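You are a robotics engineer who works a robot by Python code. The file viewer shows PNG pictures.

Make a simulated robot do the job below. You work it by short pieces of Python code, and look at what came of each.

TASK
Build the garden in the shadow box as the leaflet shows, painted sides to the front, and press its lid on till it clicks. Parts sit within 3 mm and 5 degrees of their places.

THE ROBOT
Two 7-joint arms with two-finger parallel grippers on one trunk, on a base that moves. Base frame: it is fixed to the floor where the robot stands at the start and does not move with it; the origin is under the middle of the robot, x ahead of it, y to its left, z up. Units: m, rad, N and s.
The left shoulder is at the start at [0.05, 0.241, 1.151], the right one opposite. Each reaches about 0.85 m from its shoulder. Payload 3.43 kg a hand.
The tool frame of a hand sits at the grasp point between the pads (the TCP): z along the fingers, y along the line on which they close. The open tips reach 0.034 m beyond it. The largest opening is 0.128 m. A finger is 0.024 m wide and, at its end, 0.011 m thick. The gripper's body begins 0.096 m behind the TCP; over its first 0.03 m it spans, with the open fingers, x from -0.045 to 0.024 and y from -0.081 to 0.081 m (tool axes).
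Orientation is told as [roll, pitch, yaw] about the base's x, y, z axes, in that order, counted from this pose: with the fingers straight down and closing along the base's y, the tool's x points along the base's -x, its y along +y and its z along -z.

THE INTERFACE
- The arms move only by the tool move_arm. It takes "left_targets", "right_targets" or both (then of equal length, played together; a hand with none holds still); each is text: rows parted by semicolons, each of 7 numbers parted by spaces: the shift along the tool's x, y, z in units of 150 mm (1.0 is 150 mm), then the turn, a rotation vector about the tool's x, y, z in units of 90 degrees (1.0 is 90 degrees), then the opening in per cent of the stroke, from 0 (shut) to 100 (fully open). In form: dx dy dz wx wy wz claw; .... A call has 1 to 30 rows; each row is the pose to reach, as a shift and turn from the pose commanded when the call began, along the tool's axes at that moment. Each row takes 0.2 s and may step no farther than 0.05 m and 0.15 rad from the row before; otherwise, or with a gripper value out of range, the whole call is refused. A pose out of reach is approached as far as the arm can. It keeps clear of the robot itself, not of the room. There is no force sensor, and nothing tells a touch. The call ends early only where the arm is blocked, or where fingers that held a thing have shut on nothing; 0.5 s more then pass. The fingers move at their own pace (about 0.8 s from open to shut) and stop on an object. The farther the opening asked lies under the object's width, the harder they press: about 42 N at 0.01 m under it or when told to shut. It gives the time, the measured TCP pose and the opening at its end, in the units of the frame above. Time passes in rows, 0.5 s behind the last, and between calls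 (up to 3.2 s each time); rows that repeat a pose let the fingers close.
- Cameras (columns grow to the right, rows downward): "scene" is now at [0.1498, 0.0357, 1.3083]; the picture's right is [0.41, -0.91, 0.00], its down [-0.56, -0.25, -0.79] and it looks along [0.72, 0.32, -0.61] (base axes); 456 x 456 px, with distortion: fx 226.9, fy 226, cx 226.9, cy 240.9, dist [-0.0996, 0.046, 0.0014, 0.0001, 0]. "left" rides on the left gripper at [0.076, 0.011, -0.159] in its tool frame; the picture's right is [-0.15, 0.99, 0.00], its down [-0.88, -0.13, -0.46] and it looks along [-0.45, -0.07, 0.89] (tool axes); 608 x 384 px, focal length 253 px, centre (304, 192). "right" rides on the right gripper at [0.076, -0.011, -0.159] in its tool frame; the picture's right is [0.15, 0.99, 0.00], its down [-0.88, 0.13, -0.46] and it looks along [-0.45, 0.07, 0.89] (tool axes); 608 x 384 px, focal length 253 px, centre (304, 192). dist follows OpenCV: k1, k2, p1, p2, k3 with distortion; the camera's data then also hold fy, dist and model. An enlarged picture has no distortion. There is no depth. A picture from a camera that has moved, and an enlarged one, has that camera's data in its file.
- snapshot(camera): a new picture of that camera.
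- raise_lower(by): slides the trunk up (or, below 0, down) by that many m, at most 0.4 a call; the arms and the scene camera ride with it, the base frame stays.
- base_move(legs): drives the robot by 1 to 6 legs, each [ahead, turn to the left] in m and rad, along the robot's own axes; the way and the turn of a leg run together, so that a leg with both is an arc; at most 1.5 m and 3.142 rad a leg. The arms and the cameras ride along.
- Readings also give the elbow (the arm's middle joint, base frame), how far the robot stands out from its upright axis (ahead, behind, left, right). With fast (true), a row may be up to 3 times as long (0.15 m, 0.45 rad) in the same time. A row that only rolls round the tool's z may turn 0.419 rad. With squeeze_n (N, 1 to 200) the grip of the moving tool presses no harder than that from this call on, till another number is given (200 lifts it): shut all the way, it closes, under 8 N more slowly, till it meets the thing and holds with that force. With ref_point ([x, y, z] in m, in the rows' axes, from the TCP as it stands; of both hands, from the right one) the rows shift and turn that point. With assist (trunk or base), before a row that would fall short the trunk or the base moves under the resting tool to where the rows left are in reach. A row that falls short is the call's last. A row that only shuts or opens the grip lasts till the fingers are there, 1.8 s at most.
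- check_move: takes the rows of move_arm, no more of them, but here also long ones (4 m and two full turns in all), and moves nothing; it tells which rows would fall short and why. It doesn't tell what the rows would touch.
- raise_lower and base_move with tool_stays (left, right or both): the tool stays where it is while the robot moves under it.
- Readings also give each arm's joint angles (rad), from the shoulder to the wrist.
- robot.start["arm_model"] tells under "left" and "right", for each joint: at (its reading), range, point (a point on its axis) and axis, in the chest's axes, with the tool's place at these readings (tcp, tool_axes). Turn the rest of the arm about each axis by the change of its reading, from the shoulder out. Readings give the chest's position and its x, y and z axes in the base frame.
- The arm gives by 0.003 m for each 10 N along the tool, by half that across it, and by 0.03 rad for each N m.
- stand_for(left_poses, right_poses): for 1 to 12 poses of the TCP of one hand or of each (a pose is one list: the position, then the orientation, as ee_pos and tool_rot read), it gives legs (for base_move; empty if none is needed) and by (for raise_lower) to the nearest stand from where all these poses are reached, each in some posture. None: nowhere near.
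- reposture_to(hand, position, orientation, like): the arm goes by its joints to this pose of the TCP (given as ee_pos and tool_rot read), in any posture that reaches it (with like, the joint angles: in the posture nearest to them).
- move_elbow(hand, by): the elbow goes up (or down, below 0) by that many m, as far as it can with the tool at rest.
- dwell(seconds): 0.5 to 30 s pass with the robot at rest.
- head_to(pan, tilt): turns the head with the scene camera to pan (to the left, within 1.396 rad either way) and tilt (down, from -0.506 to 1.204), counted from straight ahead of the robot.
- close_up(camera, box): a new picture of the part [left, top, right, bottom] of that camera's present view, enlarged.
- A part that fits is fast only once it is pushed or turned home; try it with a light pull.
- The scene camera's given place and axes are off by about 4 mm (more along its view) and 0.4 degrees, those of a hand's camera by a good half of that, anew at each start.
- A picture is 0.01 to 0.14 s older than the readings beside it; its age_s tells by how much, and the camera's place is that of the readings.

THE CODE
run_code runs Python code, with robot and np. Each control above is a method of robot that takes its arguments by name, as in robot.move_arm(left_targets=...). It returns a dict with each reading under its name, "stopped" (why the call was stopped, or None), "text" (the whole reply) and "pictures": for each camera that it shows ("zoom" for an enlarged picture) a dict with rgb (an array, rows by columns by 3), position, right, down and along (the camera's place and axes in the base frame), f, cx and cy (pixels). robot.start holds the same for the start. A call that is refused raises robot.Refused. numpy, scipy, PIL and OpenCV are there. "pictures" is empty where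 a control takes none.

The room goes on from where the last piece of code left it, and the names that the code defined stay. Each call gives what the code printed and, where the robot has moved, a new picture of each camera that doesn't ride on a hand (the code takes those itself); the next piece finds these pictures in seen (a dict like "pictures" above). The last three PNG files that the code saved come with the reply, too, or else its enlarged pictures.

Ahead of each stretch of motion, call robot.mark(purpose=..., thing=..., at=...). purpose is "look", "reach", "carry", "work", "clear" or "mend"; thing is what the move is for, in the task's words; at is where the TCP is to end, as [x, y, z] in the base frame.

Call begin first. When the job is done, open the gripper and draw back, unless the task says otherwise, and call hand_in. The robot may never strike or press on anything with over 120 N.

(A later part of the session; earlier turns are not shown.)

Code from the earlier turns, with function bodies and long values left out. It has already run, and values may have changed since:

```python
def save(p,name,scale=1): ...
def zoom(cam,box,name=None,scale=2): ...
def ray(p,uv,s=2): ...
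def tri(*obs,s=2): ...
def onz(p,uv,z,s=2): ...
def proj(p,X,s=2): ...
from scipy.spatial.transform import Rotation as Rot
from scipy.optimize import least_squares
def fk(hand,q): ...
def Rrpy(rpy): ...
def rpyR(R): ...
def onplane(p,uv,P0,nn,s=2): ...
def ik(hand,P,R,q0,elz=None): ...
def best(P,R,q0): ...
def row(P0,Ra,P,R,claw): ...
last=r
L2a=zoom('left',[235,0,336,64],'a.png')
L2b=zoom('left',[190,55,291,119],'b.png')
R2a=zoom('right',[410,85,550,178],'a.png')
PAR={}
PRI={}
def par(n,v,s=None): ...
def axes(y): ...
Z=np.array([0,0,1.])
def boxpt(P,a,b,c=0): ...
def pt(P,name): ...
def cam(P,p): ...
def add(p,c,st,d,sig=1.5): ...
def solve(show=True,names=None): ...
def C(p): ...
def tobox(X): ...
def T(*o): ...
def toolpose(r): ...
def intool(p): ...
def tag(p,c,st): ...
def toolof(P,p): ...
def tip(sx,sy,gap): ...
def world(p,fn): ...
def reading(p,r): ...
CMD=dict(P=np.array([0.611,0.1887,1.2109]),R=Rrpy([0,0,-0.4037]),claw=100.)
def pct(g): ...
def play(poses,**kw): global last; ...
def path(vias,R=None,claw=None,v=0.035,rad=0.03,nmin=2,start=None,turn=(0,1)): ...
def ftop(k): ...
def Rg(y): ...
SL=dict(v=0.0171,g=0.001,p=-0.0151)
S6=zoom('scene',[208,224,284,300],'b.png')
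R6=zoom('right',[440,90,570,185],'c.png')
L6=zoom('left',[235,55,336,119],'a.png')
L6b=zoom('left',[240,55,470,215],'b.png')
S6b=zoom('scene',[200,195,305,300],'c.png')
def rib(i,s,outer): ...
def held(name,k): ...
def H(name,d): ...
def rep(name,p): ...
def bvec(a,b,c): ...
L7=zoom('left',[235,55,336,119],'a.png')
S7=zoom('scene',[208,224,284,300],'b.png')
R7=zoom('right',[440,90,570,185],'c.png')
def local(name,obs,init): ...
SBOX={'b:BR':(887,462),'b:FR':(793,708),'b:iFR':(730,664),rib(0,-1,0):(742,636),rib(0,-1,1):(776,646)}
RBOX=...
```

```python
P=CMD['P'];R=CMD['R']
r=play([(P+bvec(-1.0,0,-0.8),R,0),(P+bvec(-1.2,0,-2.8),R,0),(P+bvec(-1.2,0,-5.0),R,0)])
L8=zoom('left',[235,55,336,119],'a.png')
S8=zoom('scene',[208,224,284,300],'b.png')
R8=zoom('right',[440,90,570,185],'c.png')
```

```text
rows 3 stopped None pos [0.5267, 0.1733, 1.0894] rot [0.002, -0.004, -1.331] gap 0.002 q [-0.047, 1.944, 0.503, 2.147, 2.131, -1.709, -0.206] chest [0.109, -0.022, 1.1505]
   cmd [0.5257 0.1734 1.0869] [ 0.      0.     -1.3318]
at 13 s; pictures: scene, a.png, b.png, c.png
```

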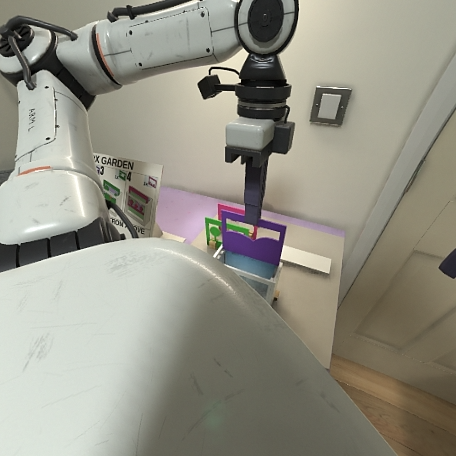

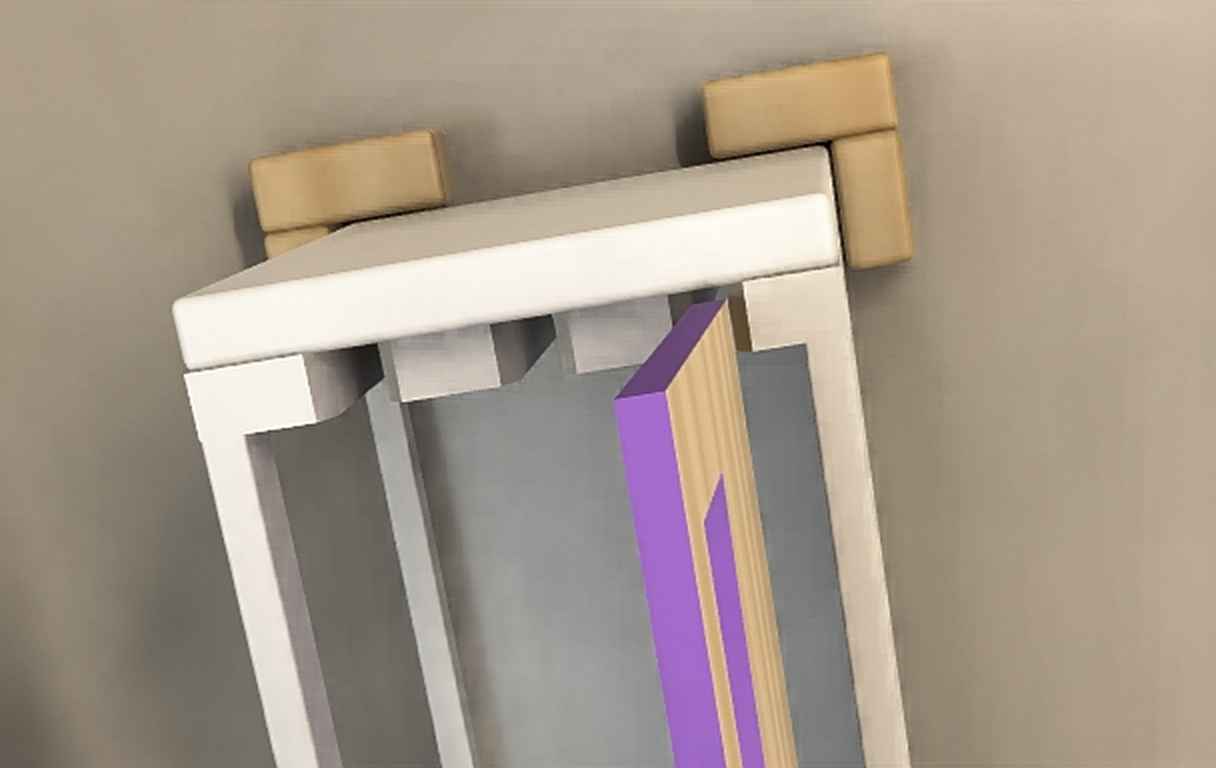

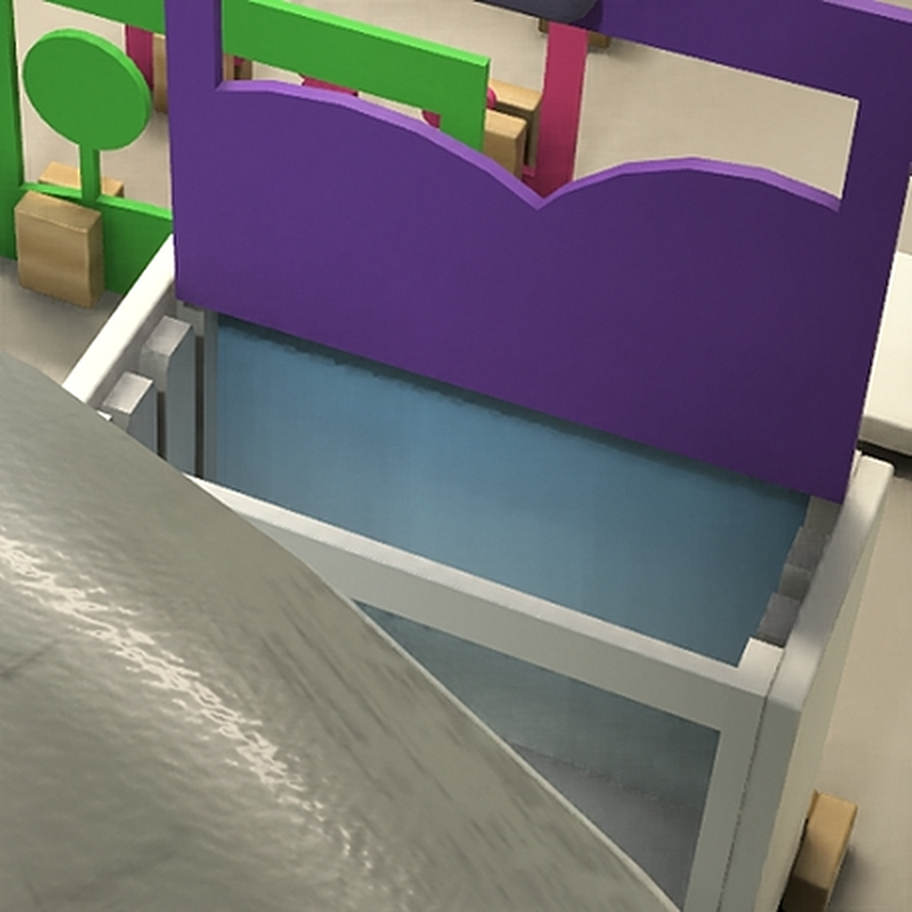

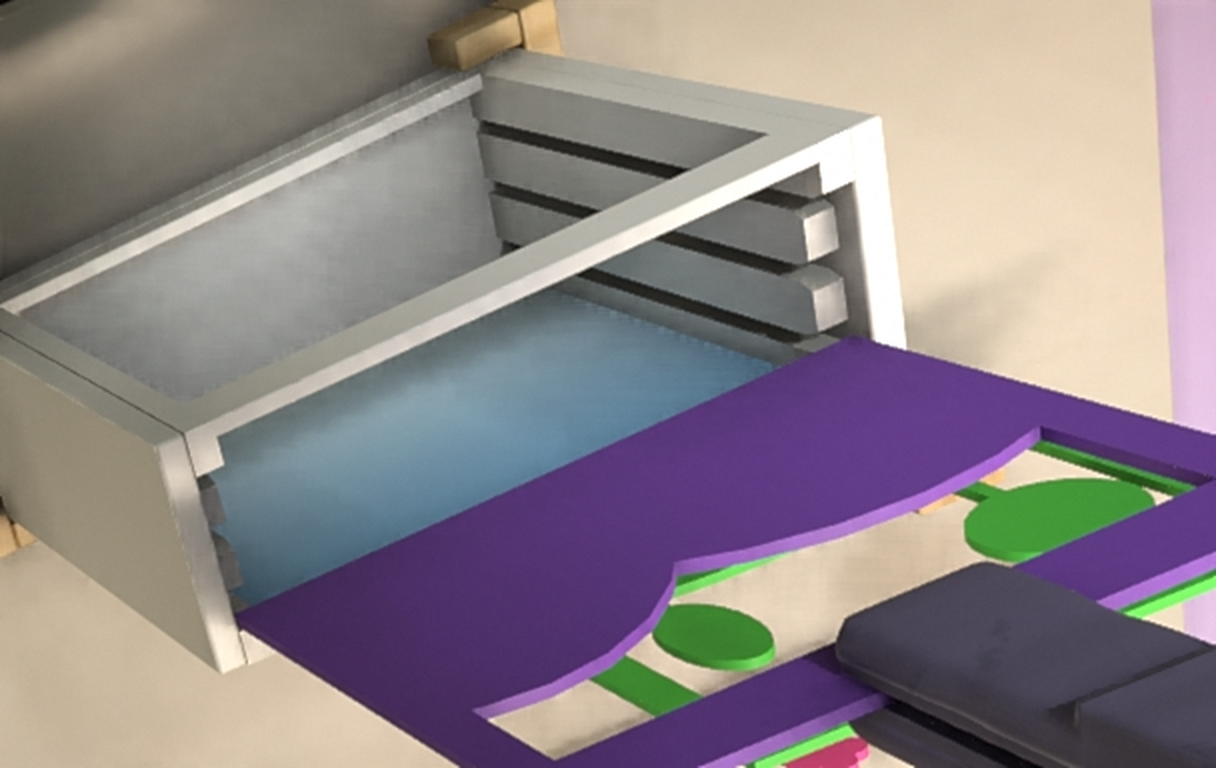

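```python
def fpose(B0,Ra,da,db,dc,th,L=0.1253,claw=0):
    n,w=axes(PAR['box'][3]);Q=Rot.from_rotvec(-th*n).as_matrix()
    return (B0+bvec(da,db,dc)+Q@(Z*L),Q@Ra,claw)
Rb=CMD['R'].copy();B0=CMD['P']-Z*0.1253+Z*0.0029   # commanded bottom centre at rim level
robot.mark(purpose='mend',thing='purple hills frame',at=list(map(float,fpose(B0,Rb,0,0.9,-6,0.008)[0])))
r=play([fpose(B0,Rb,0,0.5,-0.8,0.03),fpose(B0,Rb,0,1.2,-1.0,0.03),fpose(B0,Rb,0,1.2,-3.3,0.02),fpose(B0,Rb,0,0.9,-6,0.006)])
L8=zoom('left',[235,55,336,119],'a.png')
S8=zoom('scene',[208,224,284,300],'b.png')
R8=zoom('right',[440,90,570,185],'c.png')
```

```text
rows 4 stopped None pos [0.5257, 0.1745, 1.0828] rot [0.0, -0.009, -1.332] gap 0.002 q [-0.037, 1.918, 0.485, 2.162, 2.112, -1.71, -0.202] chest [0.1093, -0.022, 1.1504]
   cmd [0.5253 0.175  1.0838] [ 0.     -0.006  -1.3318]
at 15 s; pictures: scene, a.png, b.png, c.png
```

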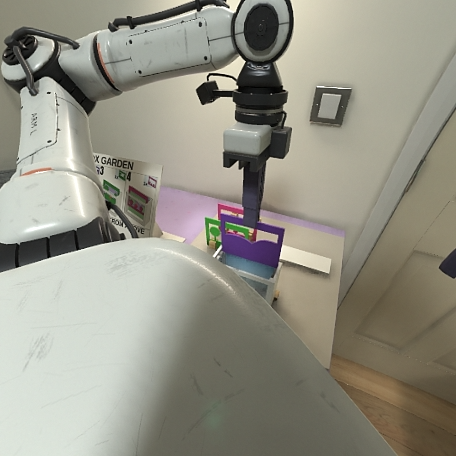

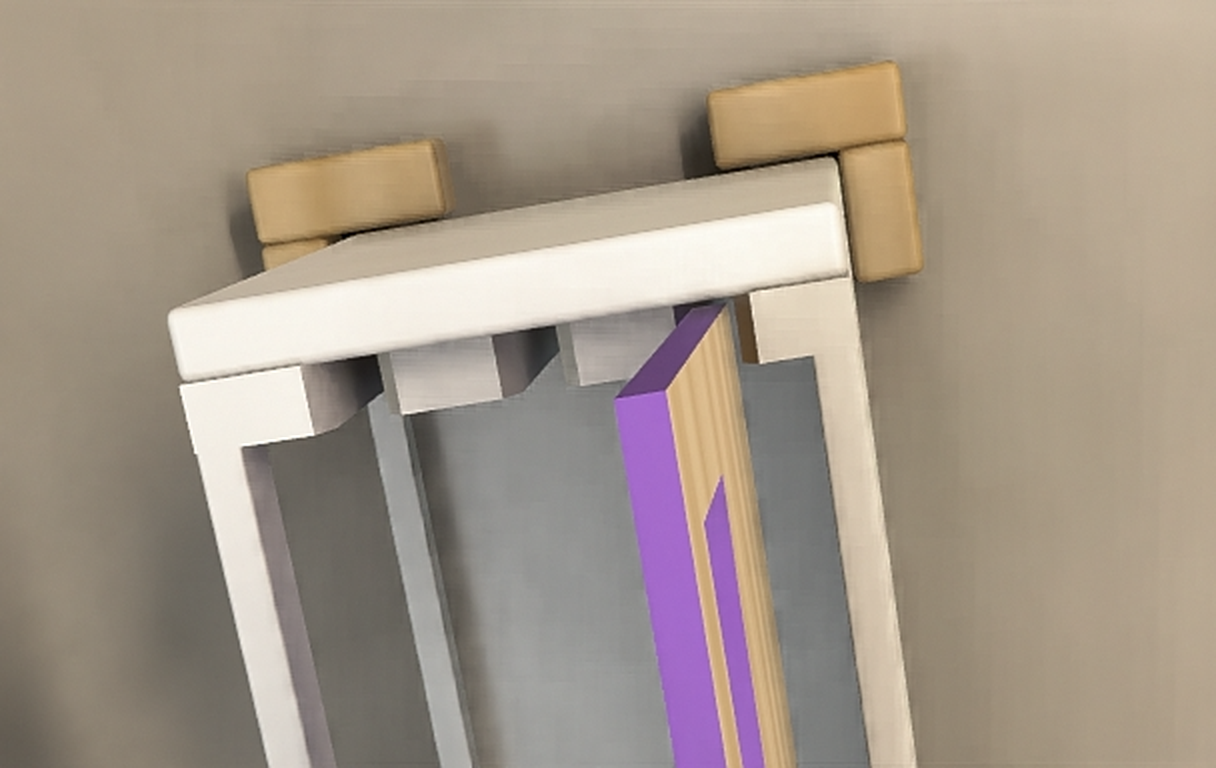

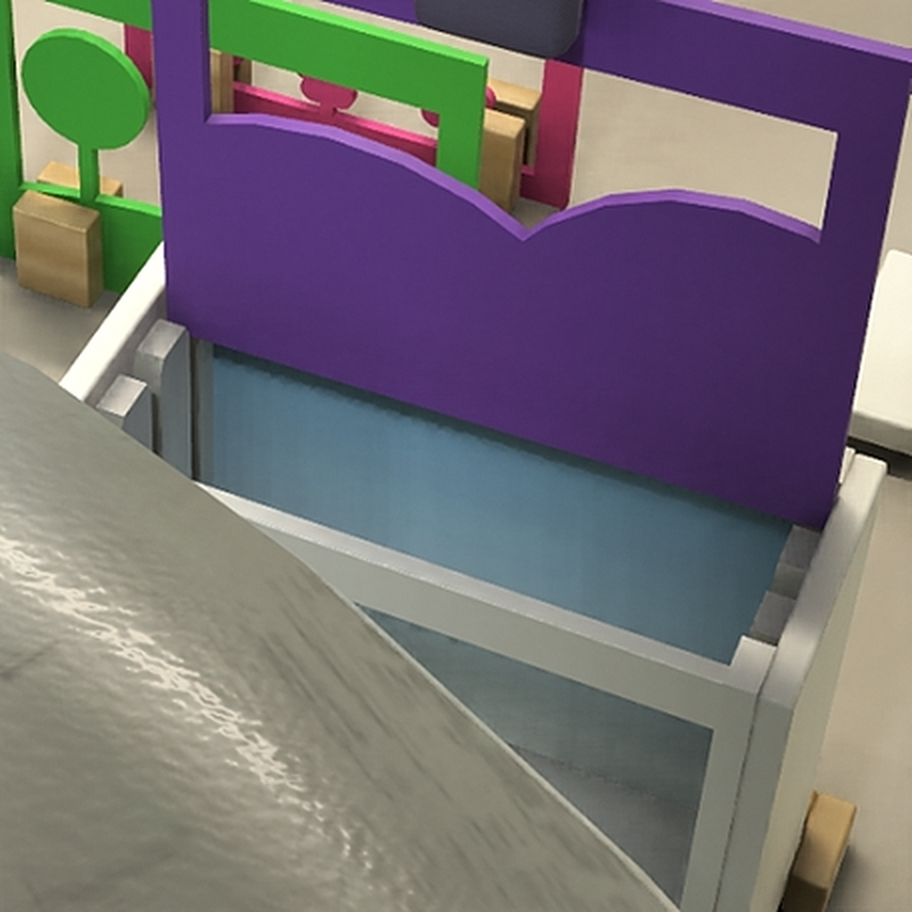

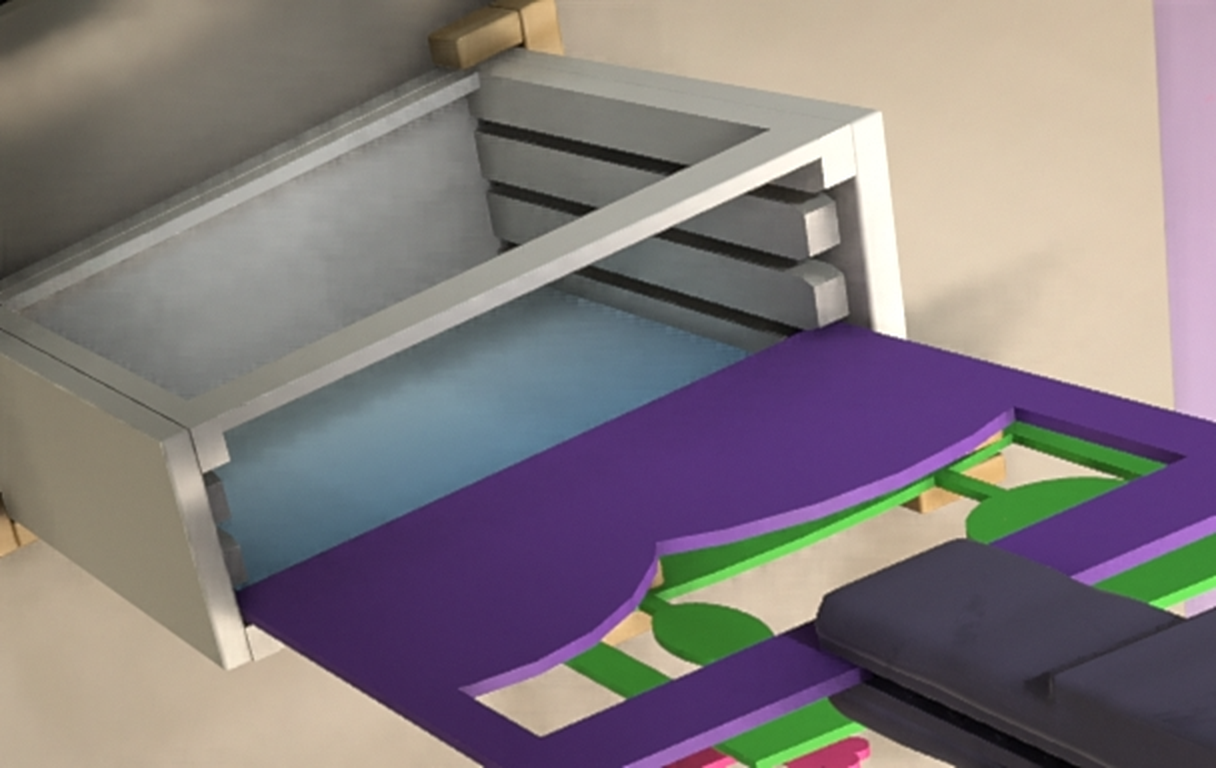

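```python
end=fpose(B0,Rb,0.4,1.2,-89.5,-0.008)
robot.mark(purpose='carry',thing='purple hills frame',at=list(map(float,end[0])))
r=play([fpose(B0,Rb,0.2,1.0,-9,-0.002),fpose(B0,Rb,0.3,1.2,-15,-0.008)])
err=np.array(r['left_ee_pos'])-CMD['P'];print(err)
if err[2]<0.0022 and not r['stopped']:
    Lq=zoom('left',[235,55,336,119],'c.png')
    # frame must not have slipped in the fingers
    def purple_top(p):
        im=p['rgb'].astype(int);m=(im[...,2]-im[...,1]>60)&(im[...,2]>150);return np.nonzero(m.sum(1)>10)[0].min()
    print(purple_top(L8),purple_top(Lq))
    if abs(purple_top(L8)-purple_top(Lq))<=2:
        r=play(path([end[0]],v=0.016))
L8=zoom('left',[215,45,356,135],'a.png')
S8=zoom('scene',[208,234,284,310],'b.png')
```

```text
rows 2 stopped None pos [0.5266, 0.1732, 1.0751] rot [-0.001, 0.009, -1.332] gap 0.002 q [-0.065, 1.936, 0.478, 2.169, 2.1, -1.688, -0.201] chest [0.1093, -0.0221, 1.1504]
   cmd [0.526  0.1737 1.0748] [-0.      0.008  -1.3318]
[ 0.0006 -0.0005  0.0003]
197 197
rows 7 stopped None pos [0.527, 0.1749, 1.0001] rot [0.0, 0.011, -1.332] gap 0.002 q [-0.136, 1.829, 0.353, 2.288, 1.899, -1.567, -0.15] chest [0.1093, -0.022, 1.1504]
   cmd [0.526  0.1737 1.0003] [-0.      0.008  -1.3318]
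at 17 s; pictures: scene, c.png, a.png, b.png
```

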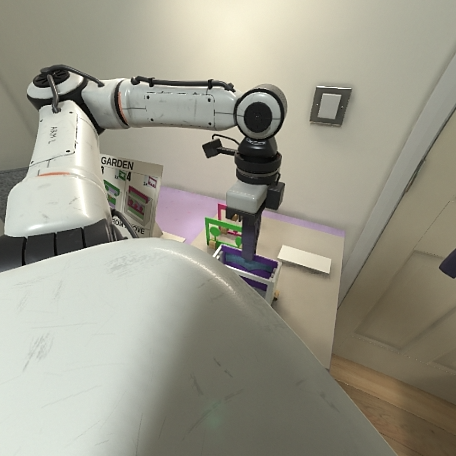

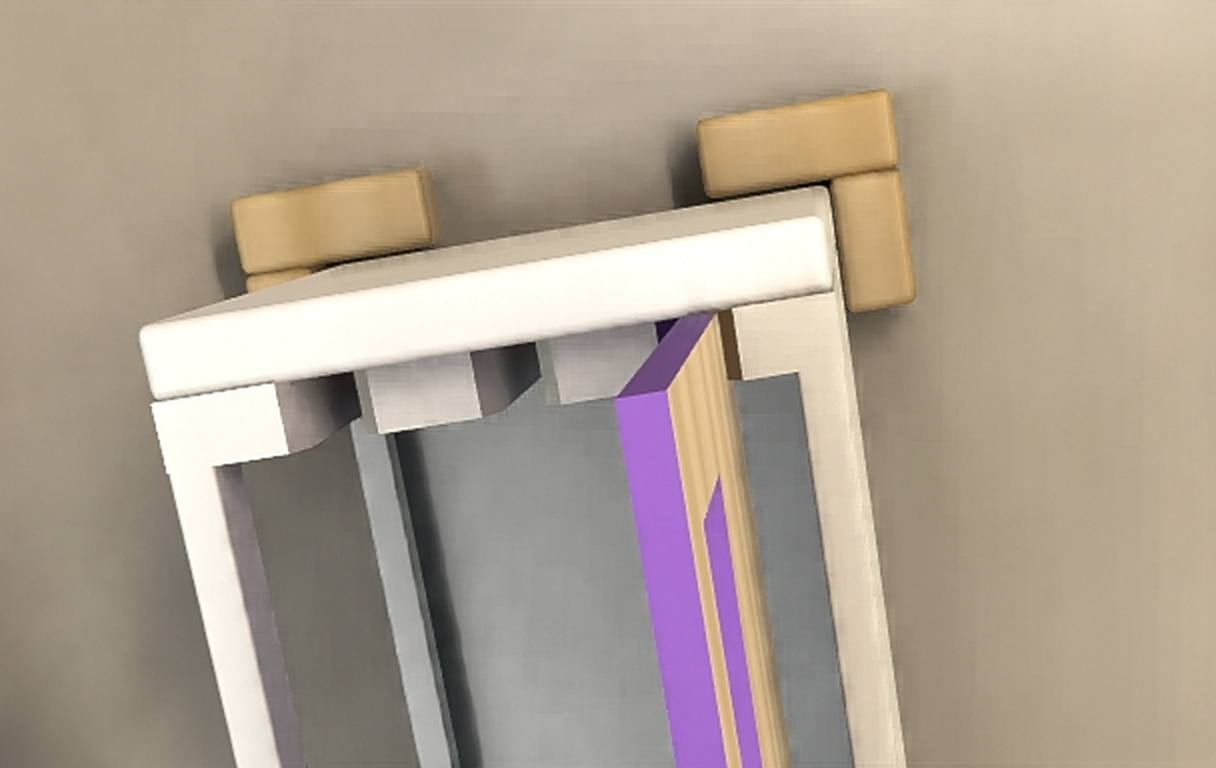

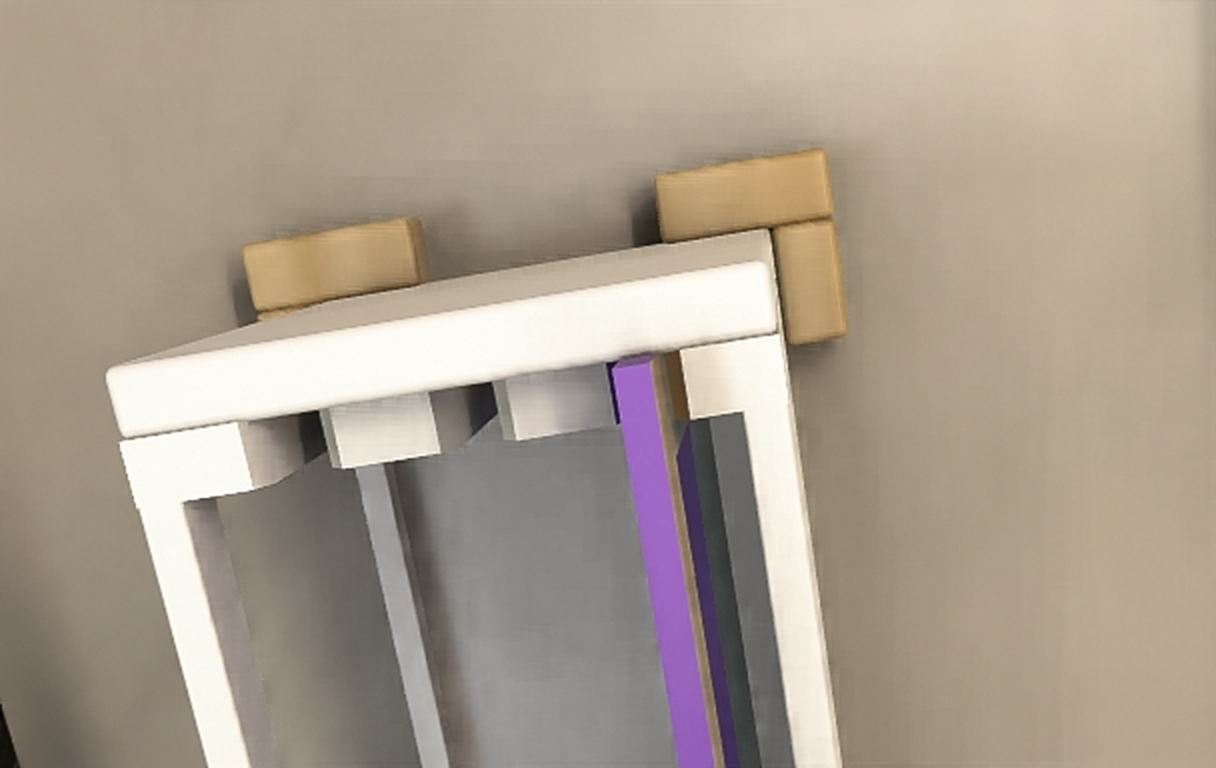

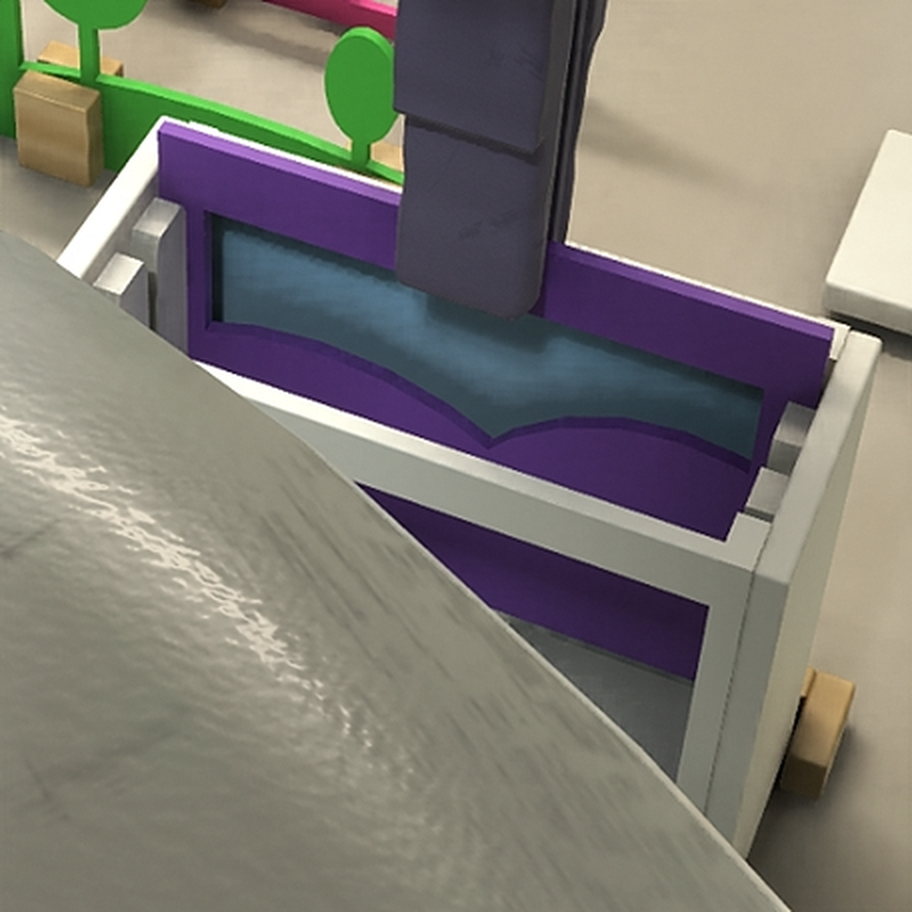

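```python
robot.mark(purpose='clear',thing='purple hills frame',at=list(map(float,CMD['P'])))
r=play([(CMD['P'],CMD['R'],pct(0.022))])
L9=zoom('left',[215,45,356,135],'a.png')
S9=zoom('scene',[208,224,284,300],'b.png')
R9=zoom('right',[410,85,550,178],'c.png')
```

```text
rows 1 stopped None pos [0.5268, 0.1748, 1.0018] rot [0.0, 0.011, -1.332] gap 0.0218 q [-0.134, 1.829, 0.354, 2.286, 1.901, -1.569, -0.15] chest [0.1093, -0.022, 1.1504]
   cmd [0.526  0.1737 1.0003] [-0.      0.008  -1.3318]
at 18 s; pictures: scene, a.png, b.png, c.png
```

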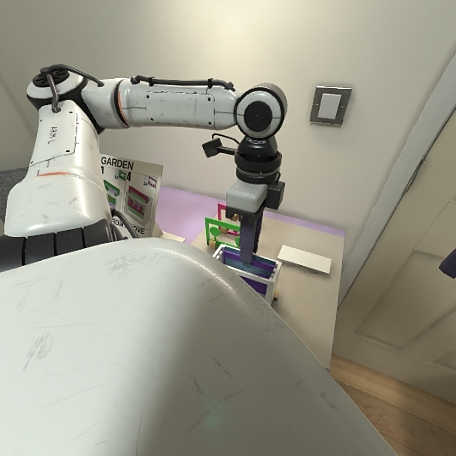

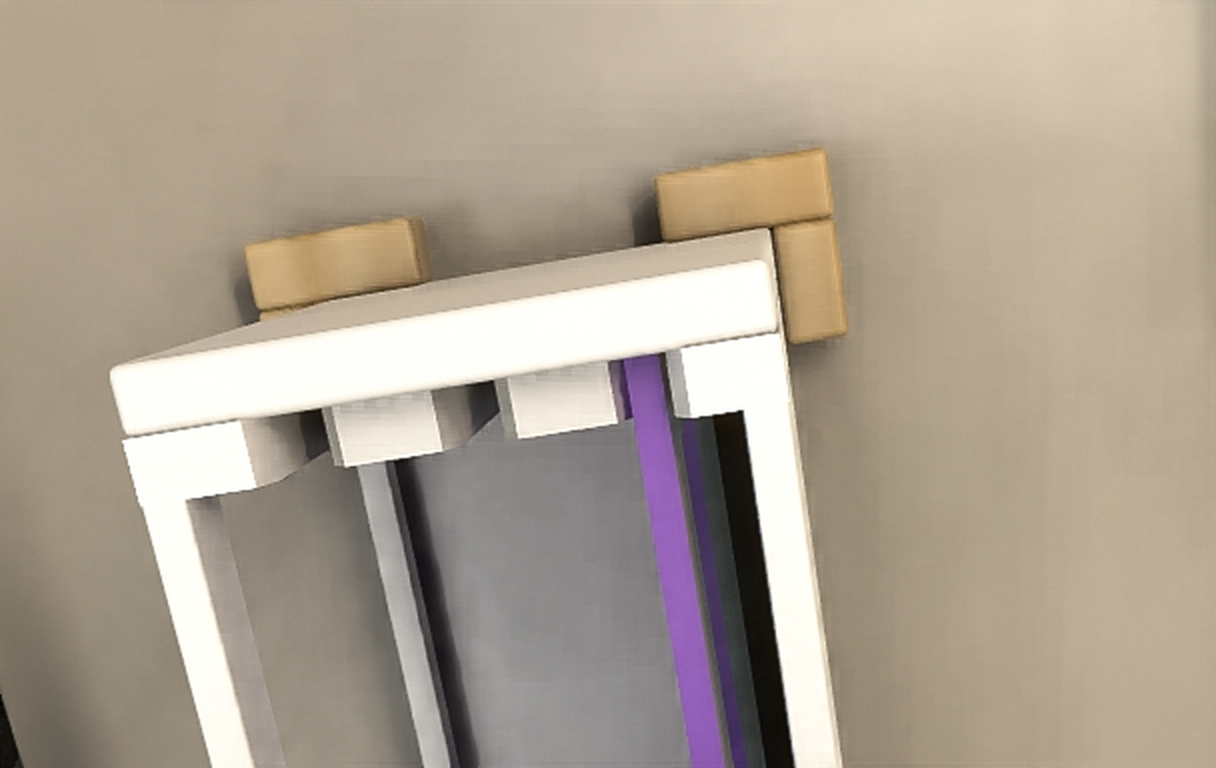

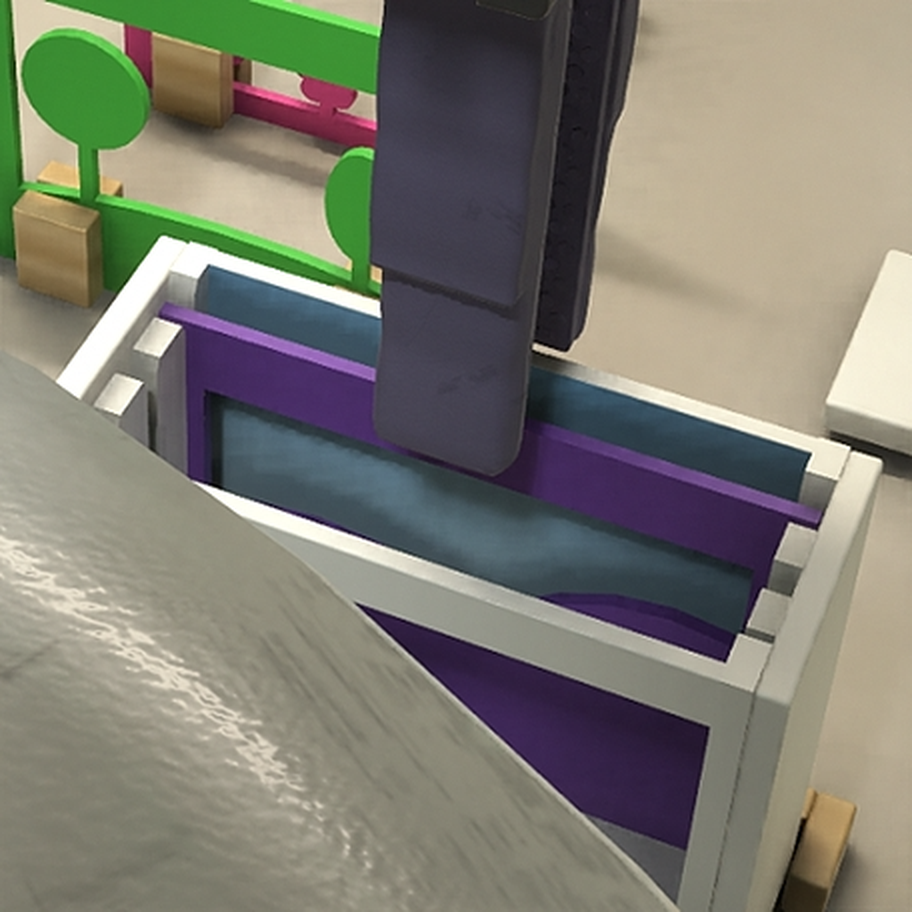

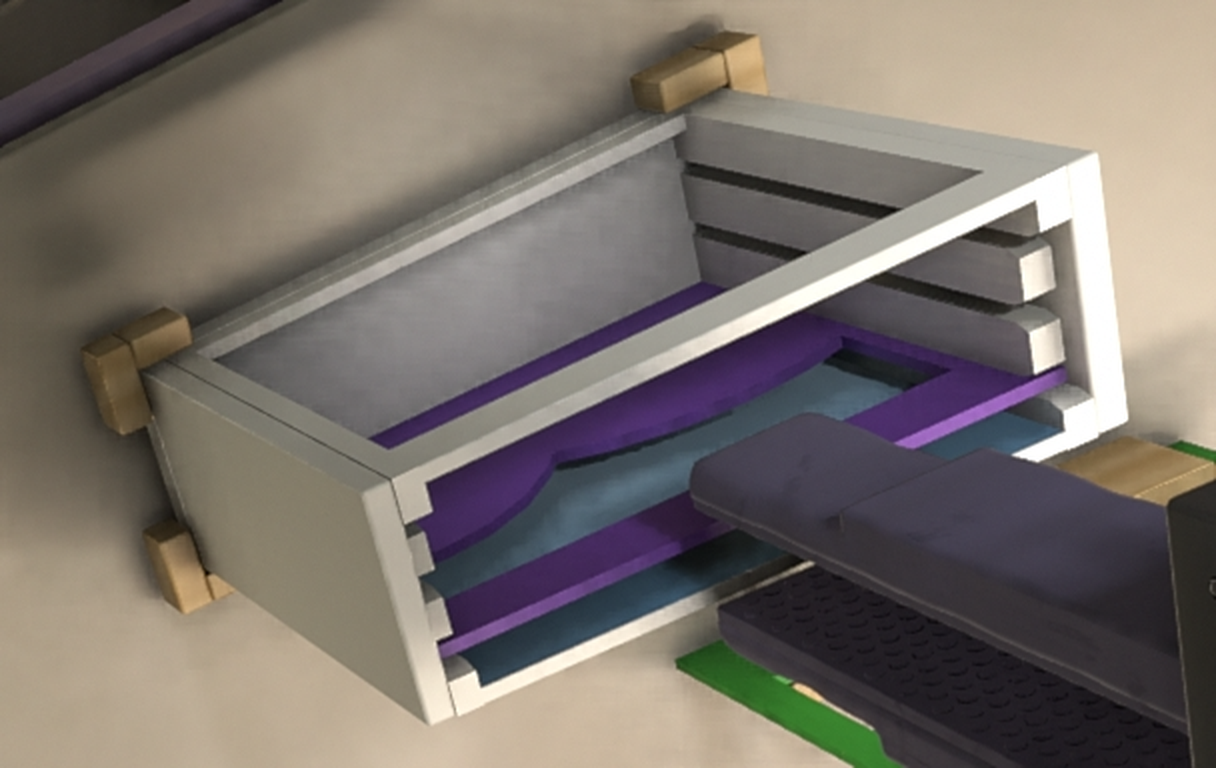

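```python
def refit_box(obs):
    def f(x):
        P=dict(PAR);P['box']=PAR['box']+np.array([x[0],x[1],0,x[2]])
        return np.concatenate([(proj(C(p),np.array([pt(P,k) for k in d]))-np.array(list(d.values()))).ravel() for p,d in obs])
    s=least_squares(f,np.zeros(3),x_scale=0.001);print('box shift',tobox(PAR['box'][:3]+[s.x[0],s.x[1],0]),s.x[2],np.abs(s.fun).max())
    PAR['box']=PAR['box']+np.array([s.x[0],s.x[1],0,s.x[2]])
BOX0=PAR['box'].copy()
refit_box([(R2a,{'b:FR':(362,492),'b:BR':(429,724),'b:FL':(1098,153),'b:BL':(1129,420),'b:iFR':(426,483),'b:iBR':(481,685),'b:iFL':(1036,201),'b:iBL':(1063,432)}),
 (S6,{'b:BL':(163,236),'b:BR':(883,460),'b:FR':(790,706),'b:iFR':(726,662),'b:iBR':(811,453),'b:iBL':(208,265)})])
n_,w_=axes(PAR['box'][3])
print('purple top',tobox(onplane(C(S6),(160,315),boxpt(PAR,0.0156,0),n_)),tobox(onplane(C(S6),(817,526),boxpt(PAR,0.0156,0),n_)))
g=ftop('g')+Z*0.027;P=CMD['P']
ps=path([[P[0],P[1],1.028],[g[0],g[1],1.028],g],Rg(PAR['fg'][2]),v=0.035,rad=[0.02,0.028],turn=(0.1,0.8))
robot.mark(purpose='reach',thing='green trees frame',at=list(map(float,g)))
r=play(ps)
L10=zoom('left',[220,55,440,245],'a.png')
S10=zoom('scene',[190,190,266,266],'b.png')
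```

```text
box shift [0.2 0.7 0. ] -0.0004412298607919326 2.1698151618637667
purple top [15.6 62.7 -7. ] [ 15.6 -61.3  -6.7]
rows 9 stopped None pos [0.6027, 0.2971, 0.976] rot [0.002, -0.001, -1.334] gap 0.0218 q [-0.251, 1.386, 0.599, 1.953, 1.522, -1.95, -0.635] chest [0.1092, -0.022, 1.1502]
   cmd [0.6027 0.296  0.9779] [ 0.      0.     -1.3306]
at 20 s; pictures: scene, a.png, b.png
```

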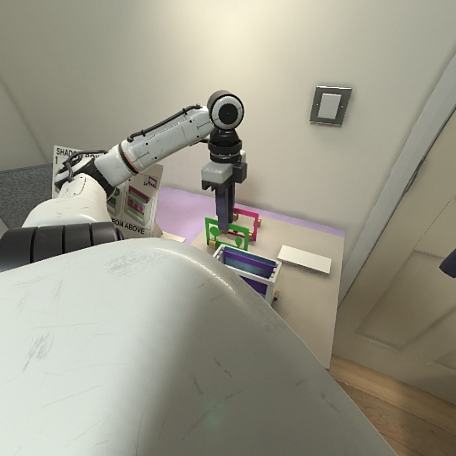

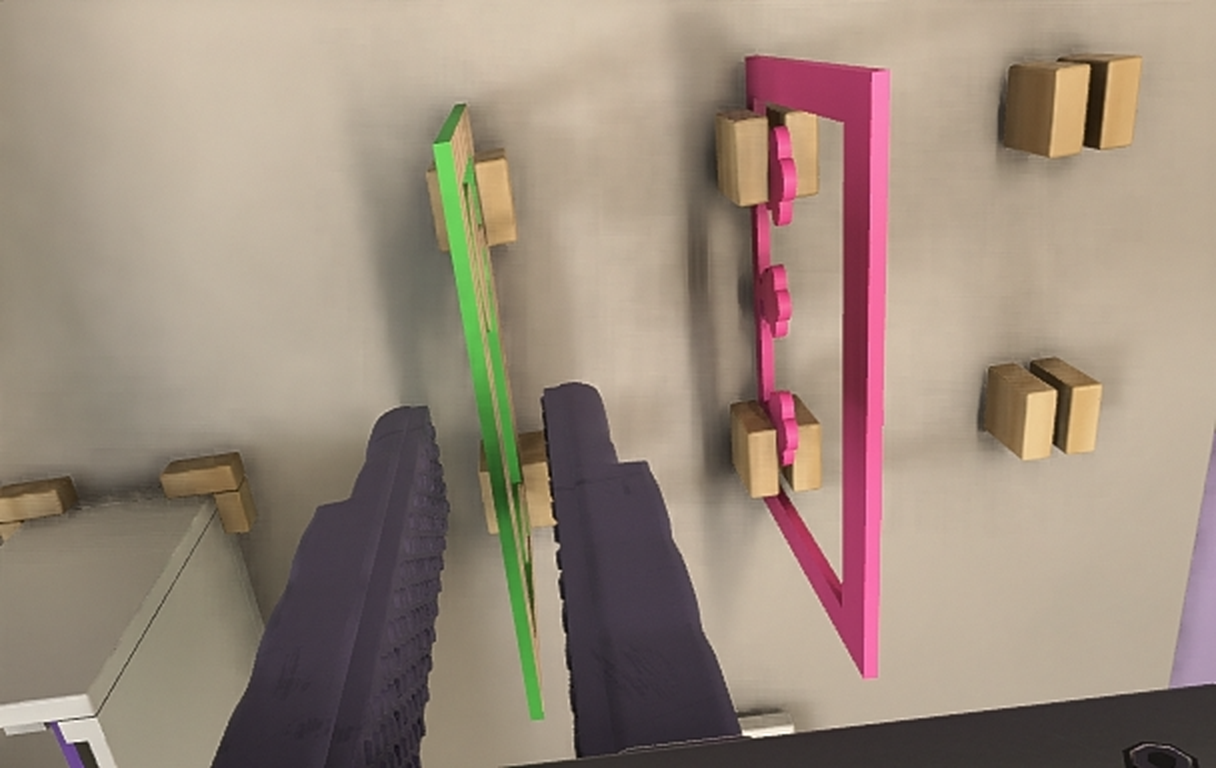

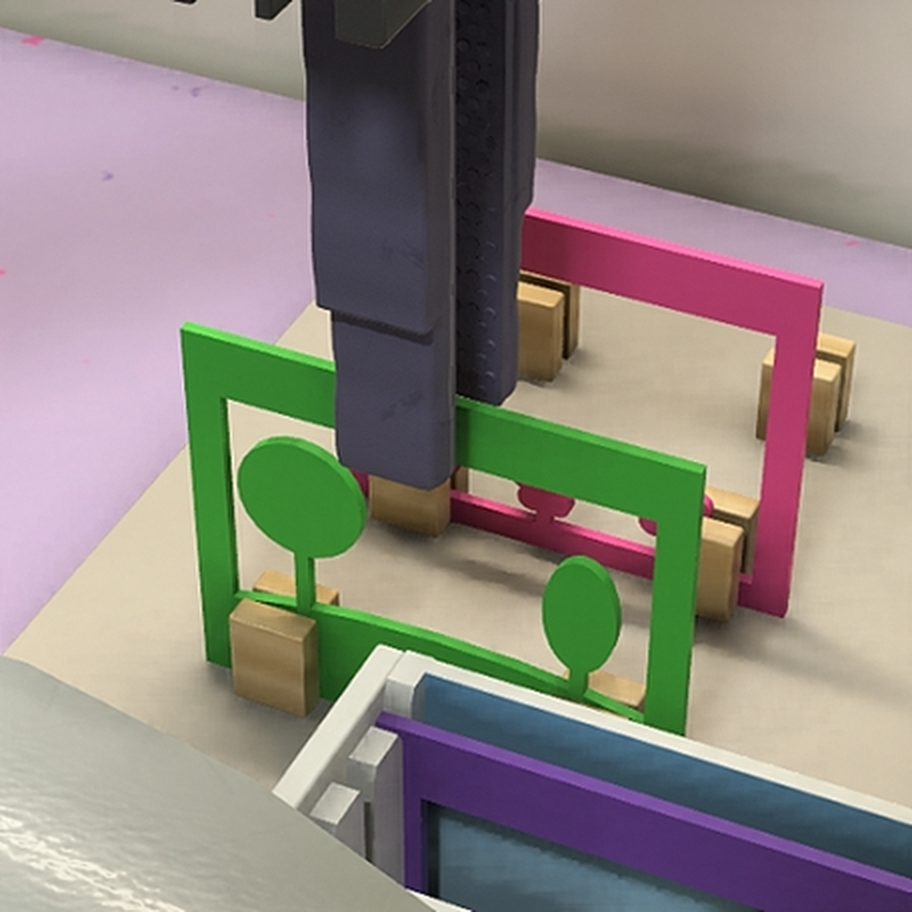

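```python
print(last['text'])
def locate(p,c,st,d):
    tag(p,c,st);k='st_'+st
    def f(x):
        P=dict(PAR);P[k]=x
        return np.r_[x/PRI[k][1],((proj(cam(P,p),np.array([pt(P,j) for j in d]))-np.array(list(d.values())))/1.2).ravel()]
    s=least_squares(f,np.zeros(6),x_scale=0.001);PAR[k]=s.x;print('res',np.abs(s.fun).max().round(1))
locate(L10,'left','L10',{'g:TLf':(432,144),'g:TLb':(451,141),'g:TRf':(532,720),'g:TRb':(544,719),'g:BLf':(455,105),'g:BLb':(467,103),'p:TLf':(872,69),'p:TLb':(890,69),'p:TRf':(865,679),'p:TRb':(878,678),'p:BLf':(747,57)})
a,R=toolof(PAR,L10);print(a,rpyR(R))
for k in ['TLf','TLb','TRf','TRb','BLf','BRf']: print(k,R.T@(pt(PAR,'g:'+k)-a)*1000)
S10b=zoom('scene',[100,130,200,230],'a.png')
A=np.array([0.393,0.391,0.845]);B=np.array([0.5354,0.427,1.1002])
leaf=np.array([A+(B-A)*u+w_*v for u in np.linspace(0,1,30) for v in np.linspace(0,0.4,40)])
def armclear(q,r=None):
    r=r or last;c=np.array(r['chest position']);Rc=np.array(r['chest axes']).T
    p=fk('left',q)[2]@Rc.T+c
    seg=np.r_[np.linspace(p[1],p[3],20),np.linspace(p[3],p[5],30)]
    return p[3].round(3),np.linalg.norm(seg[:,None]-leaf[None],axis=2).min().round(3)
print(armclear(last['left_joint angles']))
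c=np.array(last['chest position']);Rc=np.array(last['chest axes']).T
for q6 in (-1.6,-1.8,-1.9,-2.0):
    P=Rc.T@(ftop('p')+Z*0.027-c);R=Rc.T@Rg(0.24)
    def f(q):
        p,Rq,_=fk('left',q);return np.r_[(p-P)*100,Rot.from_matrix(Rq@R.T).as_rotvec()*30,(q[5]-q6)*10]
    s=least_squares(f,last['left_joint angles']);print(q6,s.x.round(2),round(s.cost,3),armclear(s.x))
```

```text
time_s: 20.4
left_ee_pos: [0.6027, 0.2971, 0.976]
left_tool_rot: [0.002, -0.001, -1.334]
left_finger_gap: 0.0218
left_joint angles: [-0.251, 1.386, 0.599, 1.953, 1.522, -1.95, -0.635]
left_elbow: [0.378, 0.4609, 1.1014]
right_ee_pos: [0.3947, -0.1265, 1.215]
right_tool_rot: [0.001, -0.001, -0.405]
right_finger_gap: 0.1281
right_joint angles: [2.094, 0.091, -1.141, 1.518, -1.016, 2.011, -1.468]
right_elbow: [0.2986, -0.3764, 1.3111]
left joints allow a turn about the tool's z of: [2.269, -3.491]
trunk travel left (down, up): [-0.322, 0.079]
robot x, y, heading: [0.1104, -0.0211, -0.402]
stands out: [0.394, 0.28, 0.608, 0.314]
chest position: [0.1092, -0.022, 1.1502]
chest axes: [[0.9196, -0.3929, 0.0001], [0.3929, 0.9196, 0.0], [-0.0001, 0.0001, 1.0]]
head pan, tilt: [1.082, 0.719]
res 2.3
[0.6021 0.2969 0.9766] [ 0.0041 -0.0002 -1.3331]
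TLf [61.0528 -1.3275 25.6847]
TLb [61.0603  1.6273 25.697 ]
TRf [-62.9675  -1.0133  25.7153]
TRb [-62.96     1.9414  25.7276]
BLf [ 61.0767  -1.6066 125.4375]
BRf [-62.9436  -1.2925 125.4681]
(array([0.375, 0.46 , 1.102]), np.float64(0.088))
-1.6 [-0.36  1.75  0.4   1.61  1.74 -1.6  -0.82] 0.0 (array([0.405, 0.444, 1.202]), np.float64(0.114))
-1.8 [ 1.26  1.48 -1.04  1.61  1.55 -1.8  -0.8 ] 0.0 (array([0.413, 0.444, 1.146]), np.float64(0.081))
-1.9 [ 0.75  1.4  -0.43  1.61  1.46 -1.9  -0.81] 0.0 (array([0.419, 0.439, 1.119]), np.float64(0.066))
-2.0 [ 0.61  1.31 -0.2   1.61  1.36 -2.   -0.83] 0.0 (array([0.426, 0.43 , 1.093]), np.float64(0.055))
at 20 s; pictures: a.png
```

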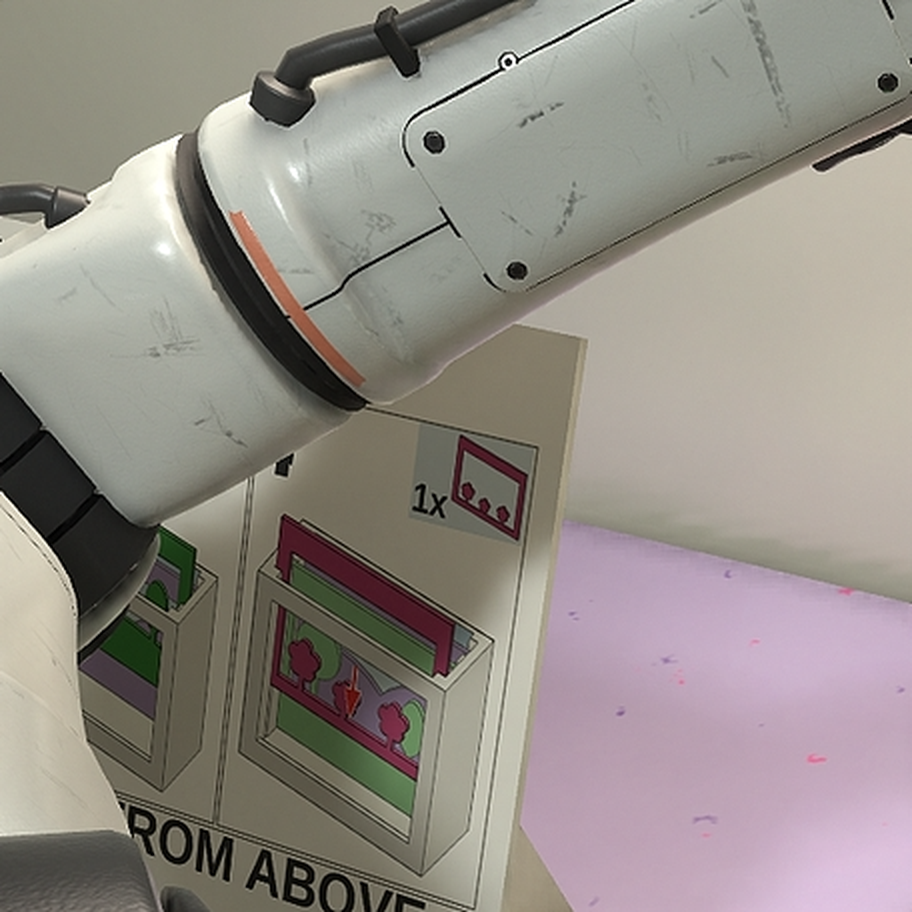

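```python
def slotpose(k,da,db,dc,th,grip,claw=0):
    n,w=axes(PAR['box'][3]);R=Rot.from_rotvec(-th*n).as_matrix()@Rg(PAR['box'][3])
    return (boxpt(PAR,SL[k],0,0)+bvec(da,db,dc)-R@np.array(grip),R,claw)
gg=[-0.00095,0,0.12545]
hov,Rh,_=slotpose('g',0,-1.3,7,0.04,gg)
P=CMD['P'];zt_=1.12
ps=path([[P[0],P[1],zt_],[hov[0],hov[1],zt_],hov],Rh,0,v=0.032,rad=[0.025,0.03],turn=(0.45,0.95),start=(P,CMD['R'],0))
c=robot.check_move(left_targets=';'.join(row(CMD['P'],CMD['R'],*x) for x in ps));print(c['text'])
if 'every row' in c['text']:
    r=play([(CMD['P'],CMD['R'],0)],squeeze_n=30)
    if 0.001<r['left_finger_gap']<0.004:
        robot.mark(purpose='carry',thing='green trees frame',at=list(map(float,slotpose('g',0,0,-96,0,gg)[0])))
        r=play(ps)
L11=zoom('left',[245,55,346,119],'a.png')
S11=zoom('scene',[200,195,305,300],'b.png')
R11=zoom('right',[440,90,570,185],'c.png')
```

```text
every row is in reach
rows 1 stopped None pos [0.6028, 0.2972, 0.9759] rot [0.002, 0.001, -1.334] gap 0.0019 q [-0.251, 1.386, 0.597, 1.953, 1.52, -1.95, -0.635] chest [0.1093, -0.0221, 1.1502]
   cmd [0.6027 0.296  0.9779] [ 0.      0.     -1.3306]
rows 14 stopped None pos [0.6044, 0.297, 1.0507] rot [0.005, 0.001, -1.332] gap 0.002 q [-0.162, 1.55, 0.63, 1.868, 1.691, -2.019, -0.613] chest [0.1094, -0.0221, 1.1502]
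   cmd [0.5096 0.1759 1.097 ] [ 0.    -0.04  -1.332]
at 23 s; pictures: scene, a.png, b.png, c.png
```

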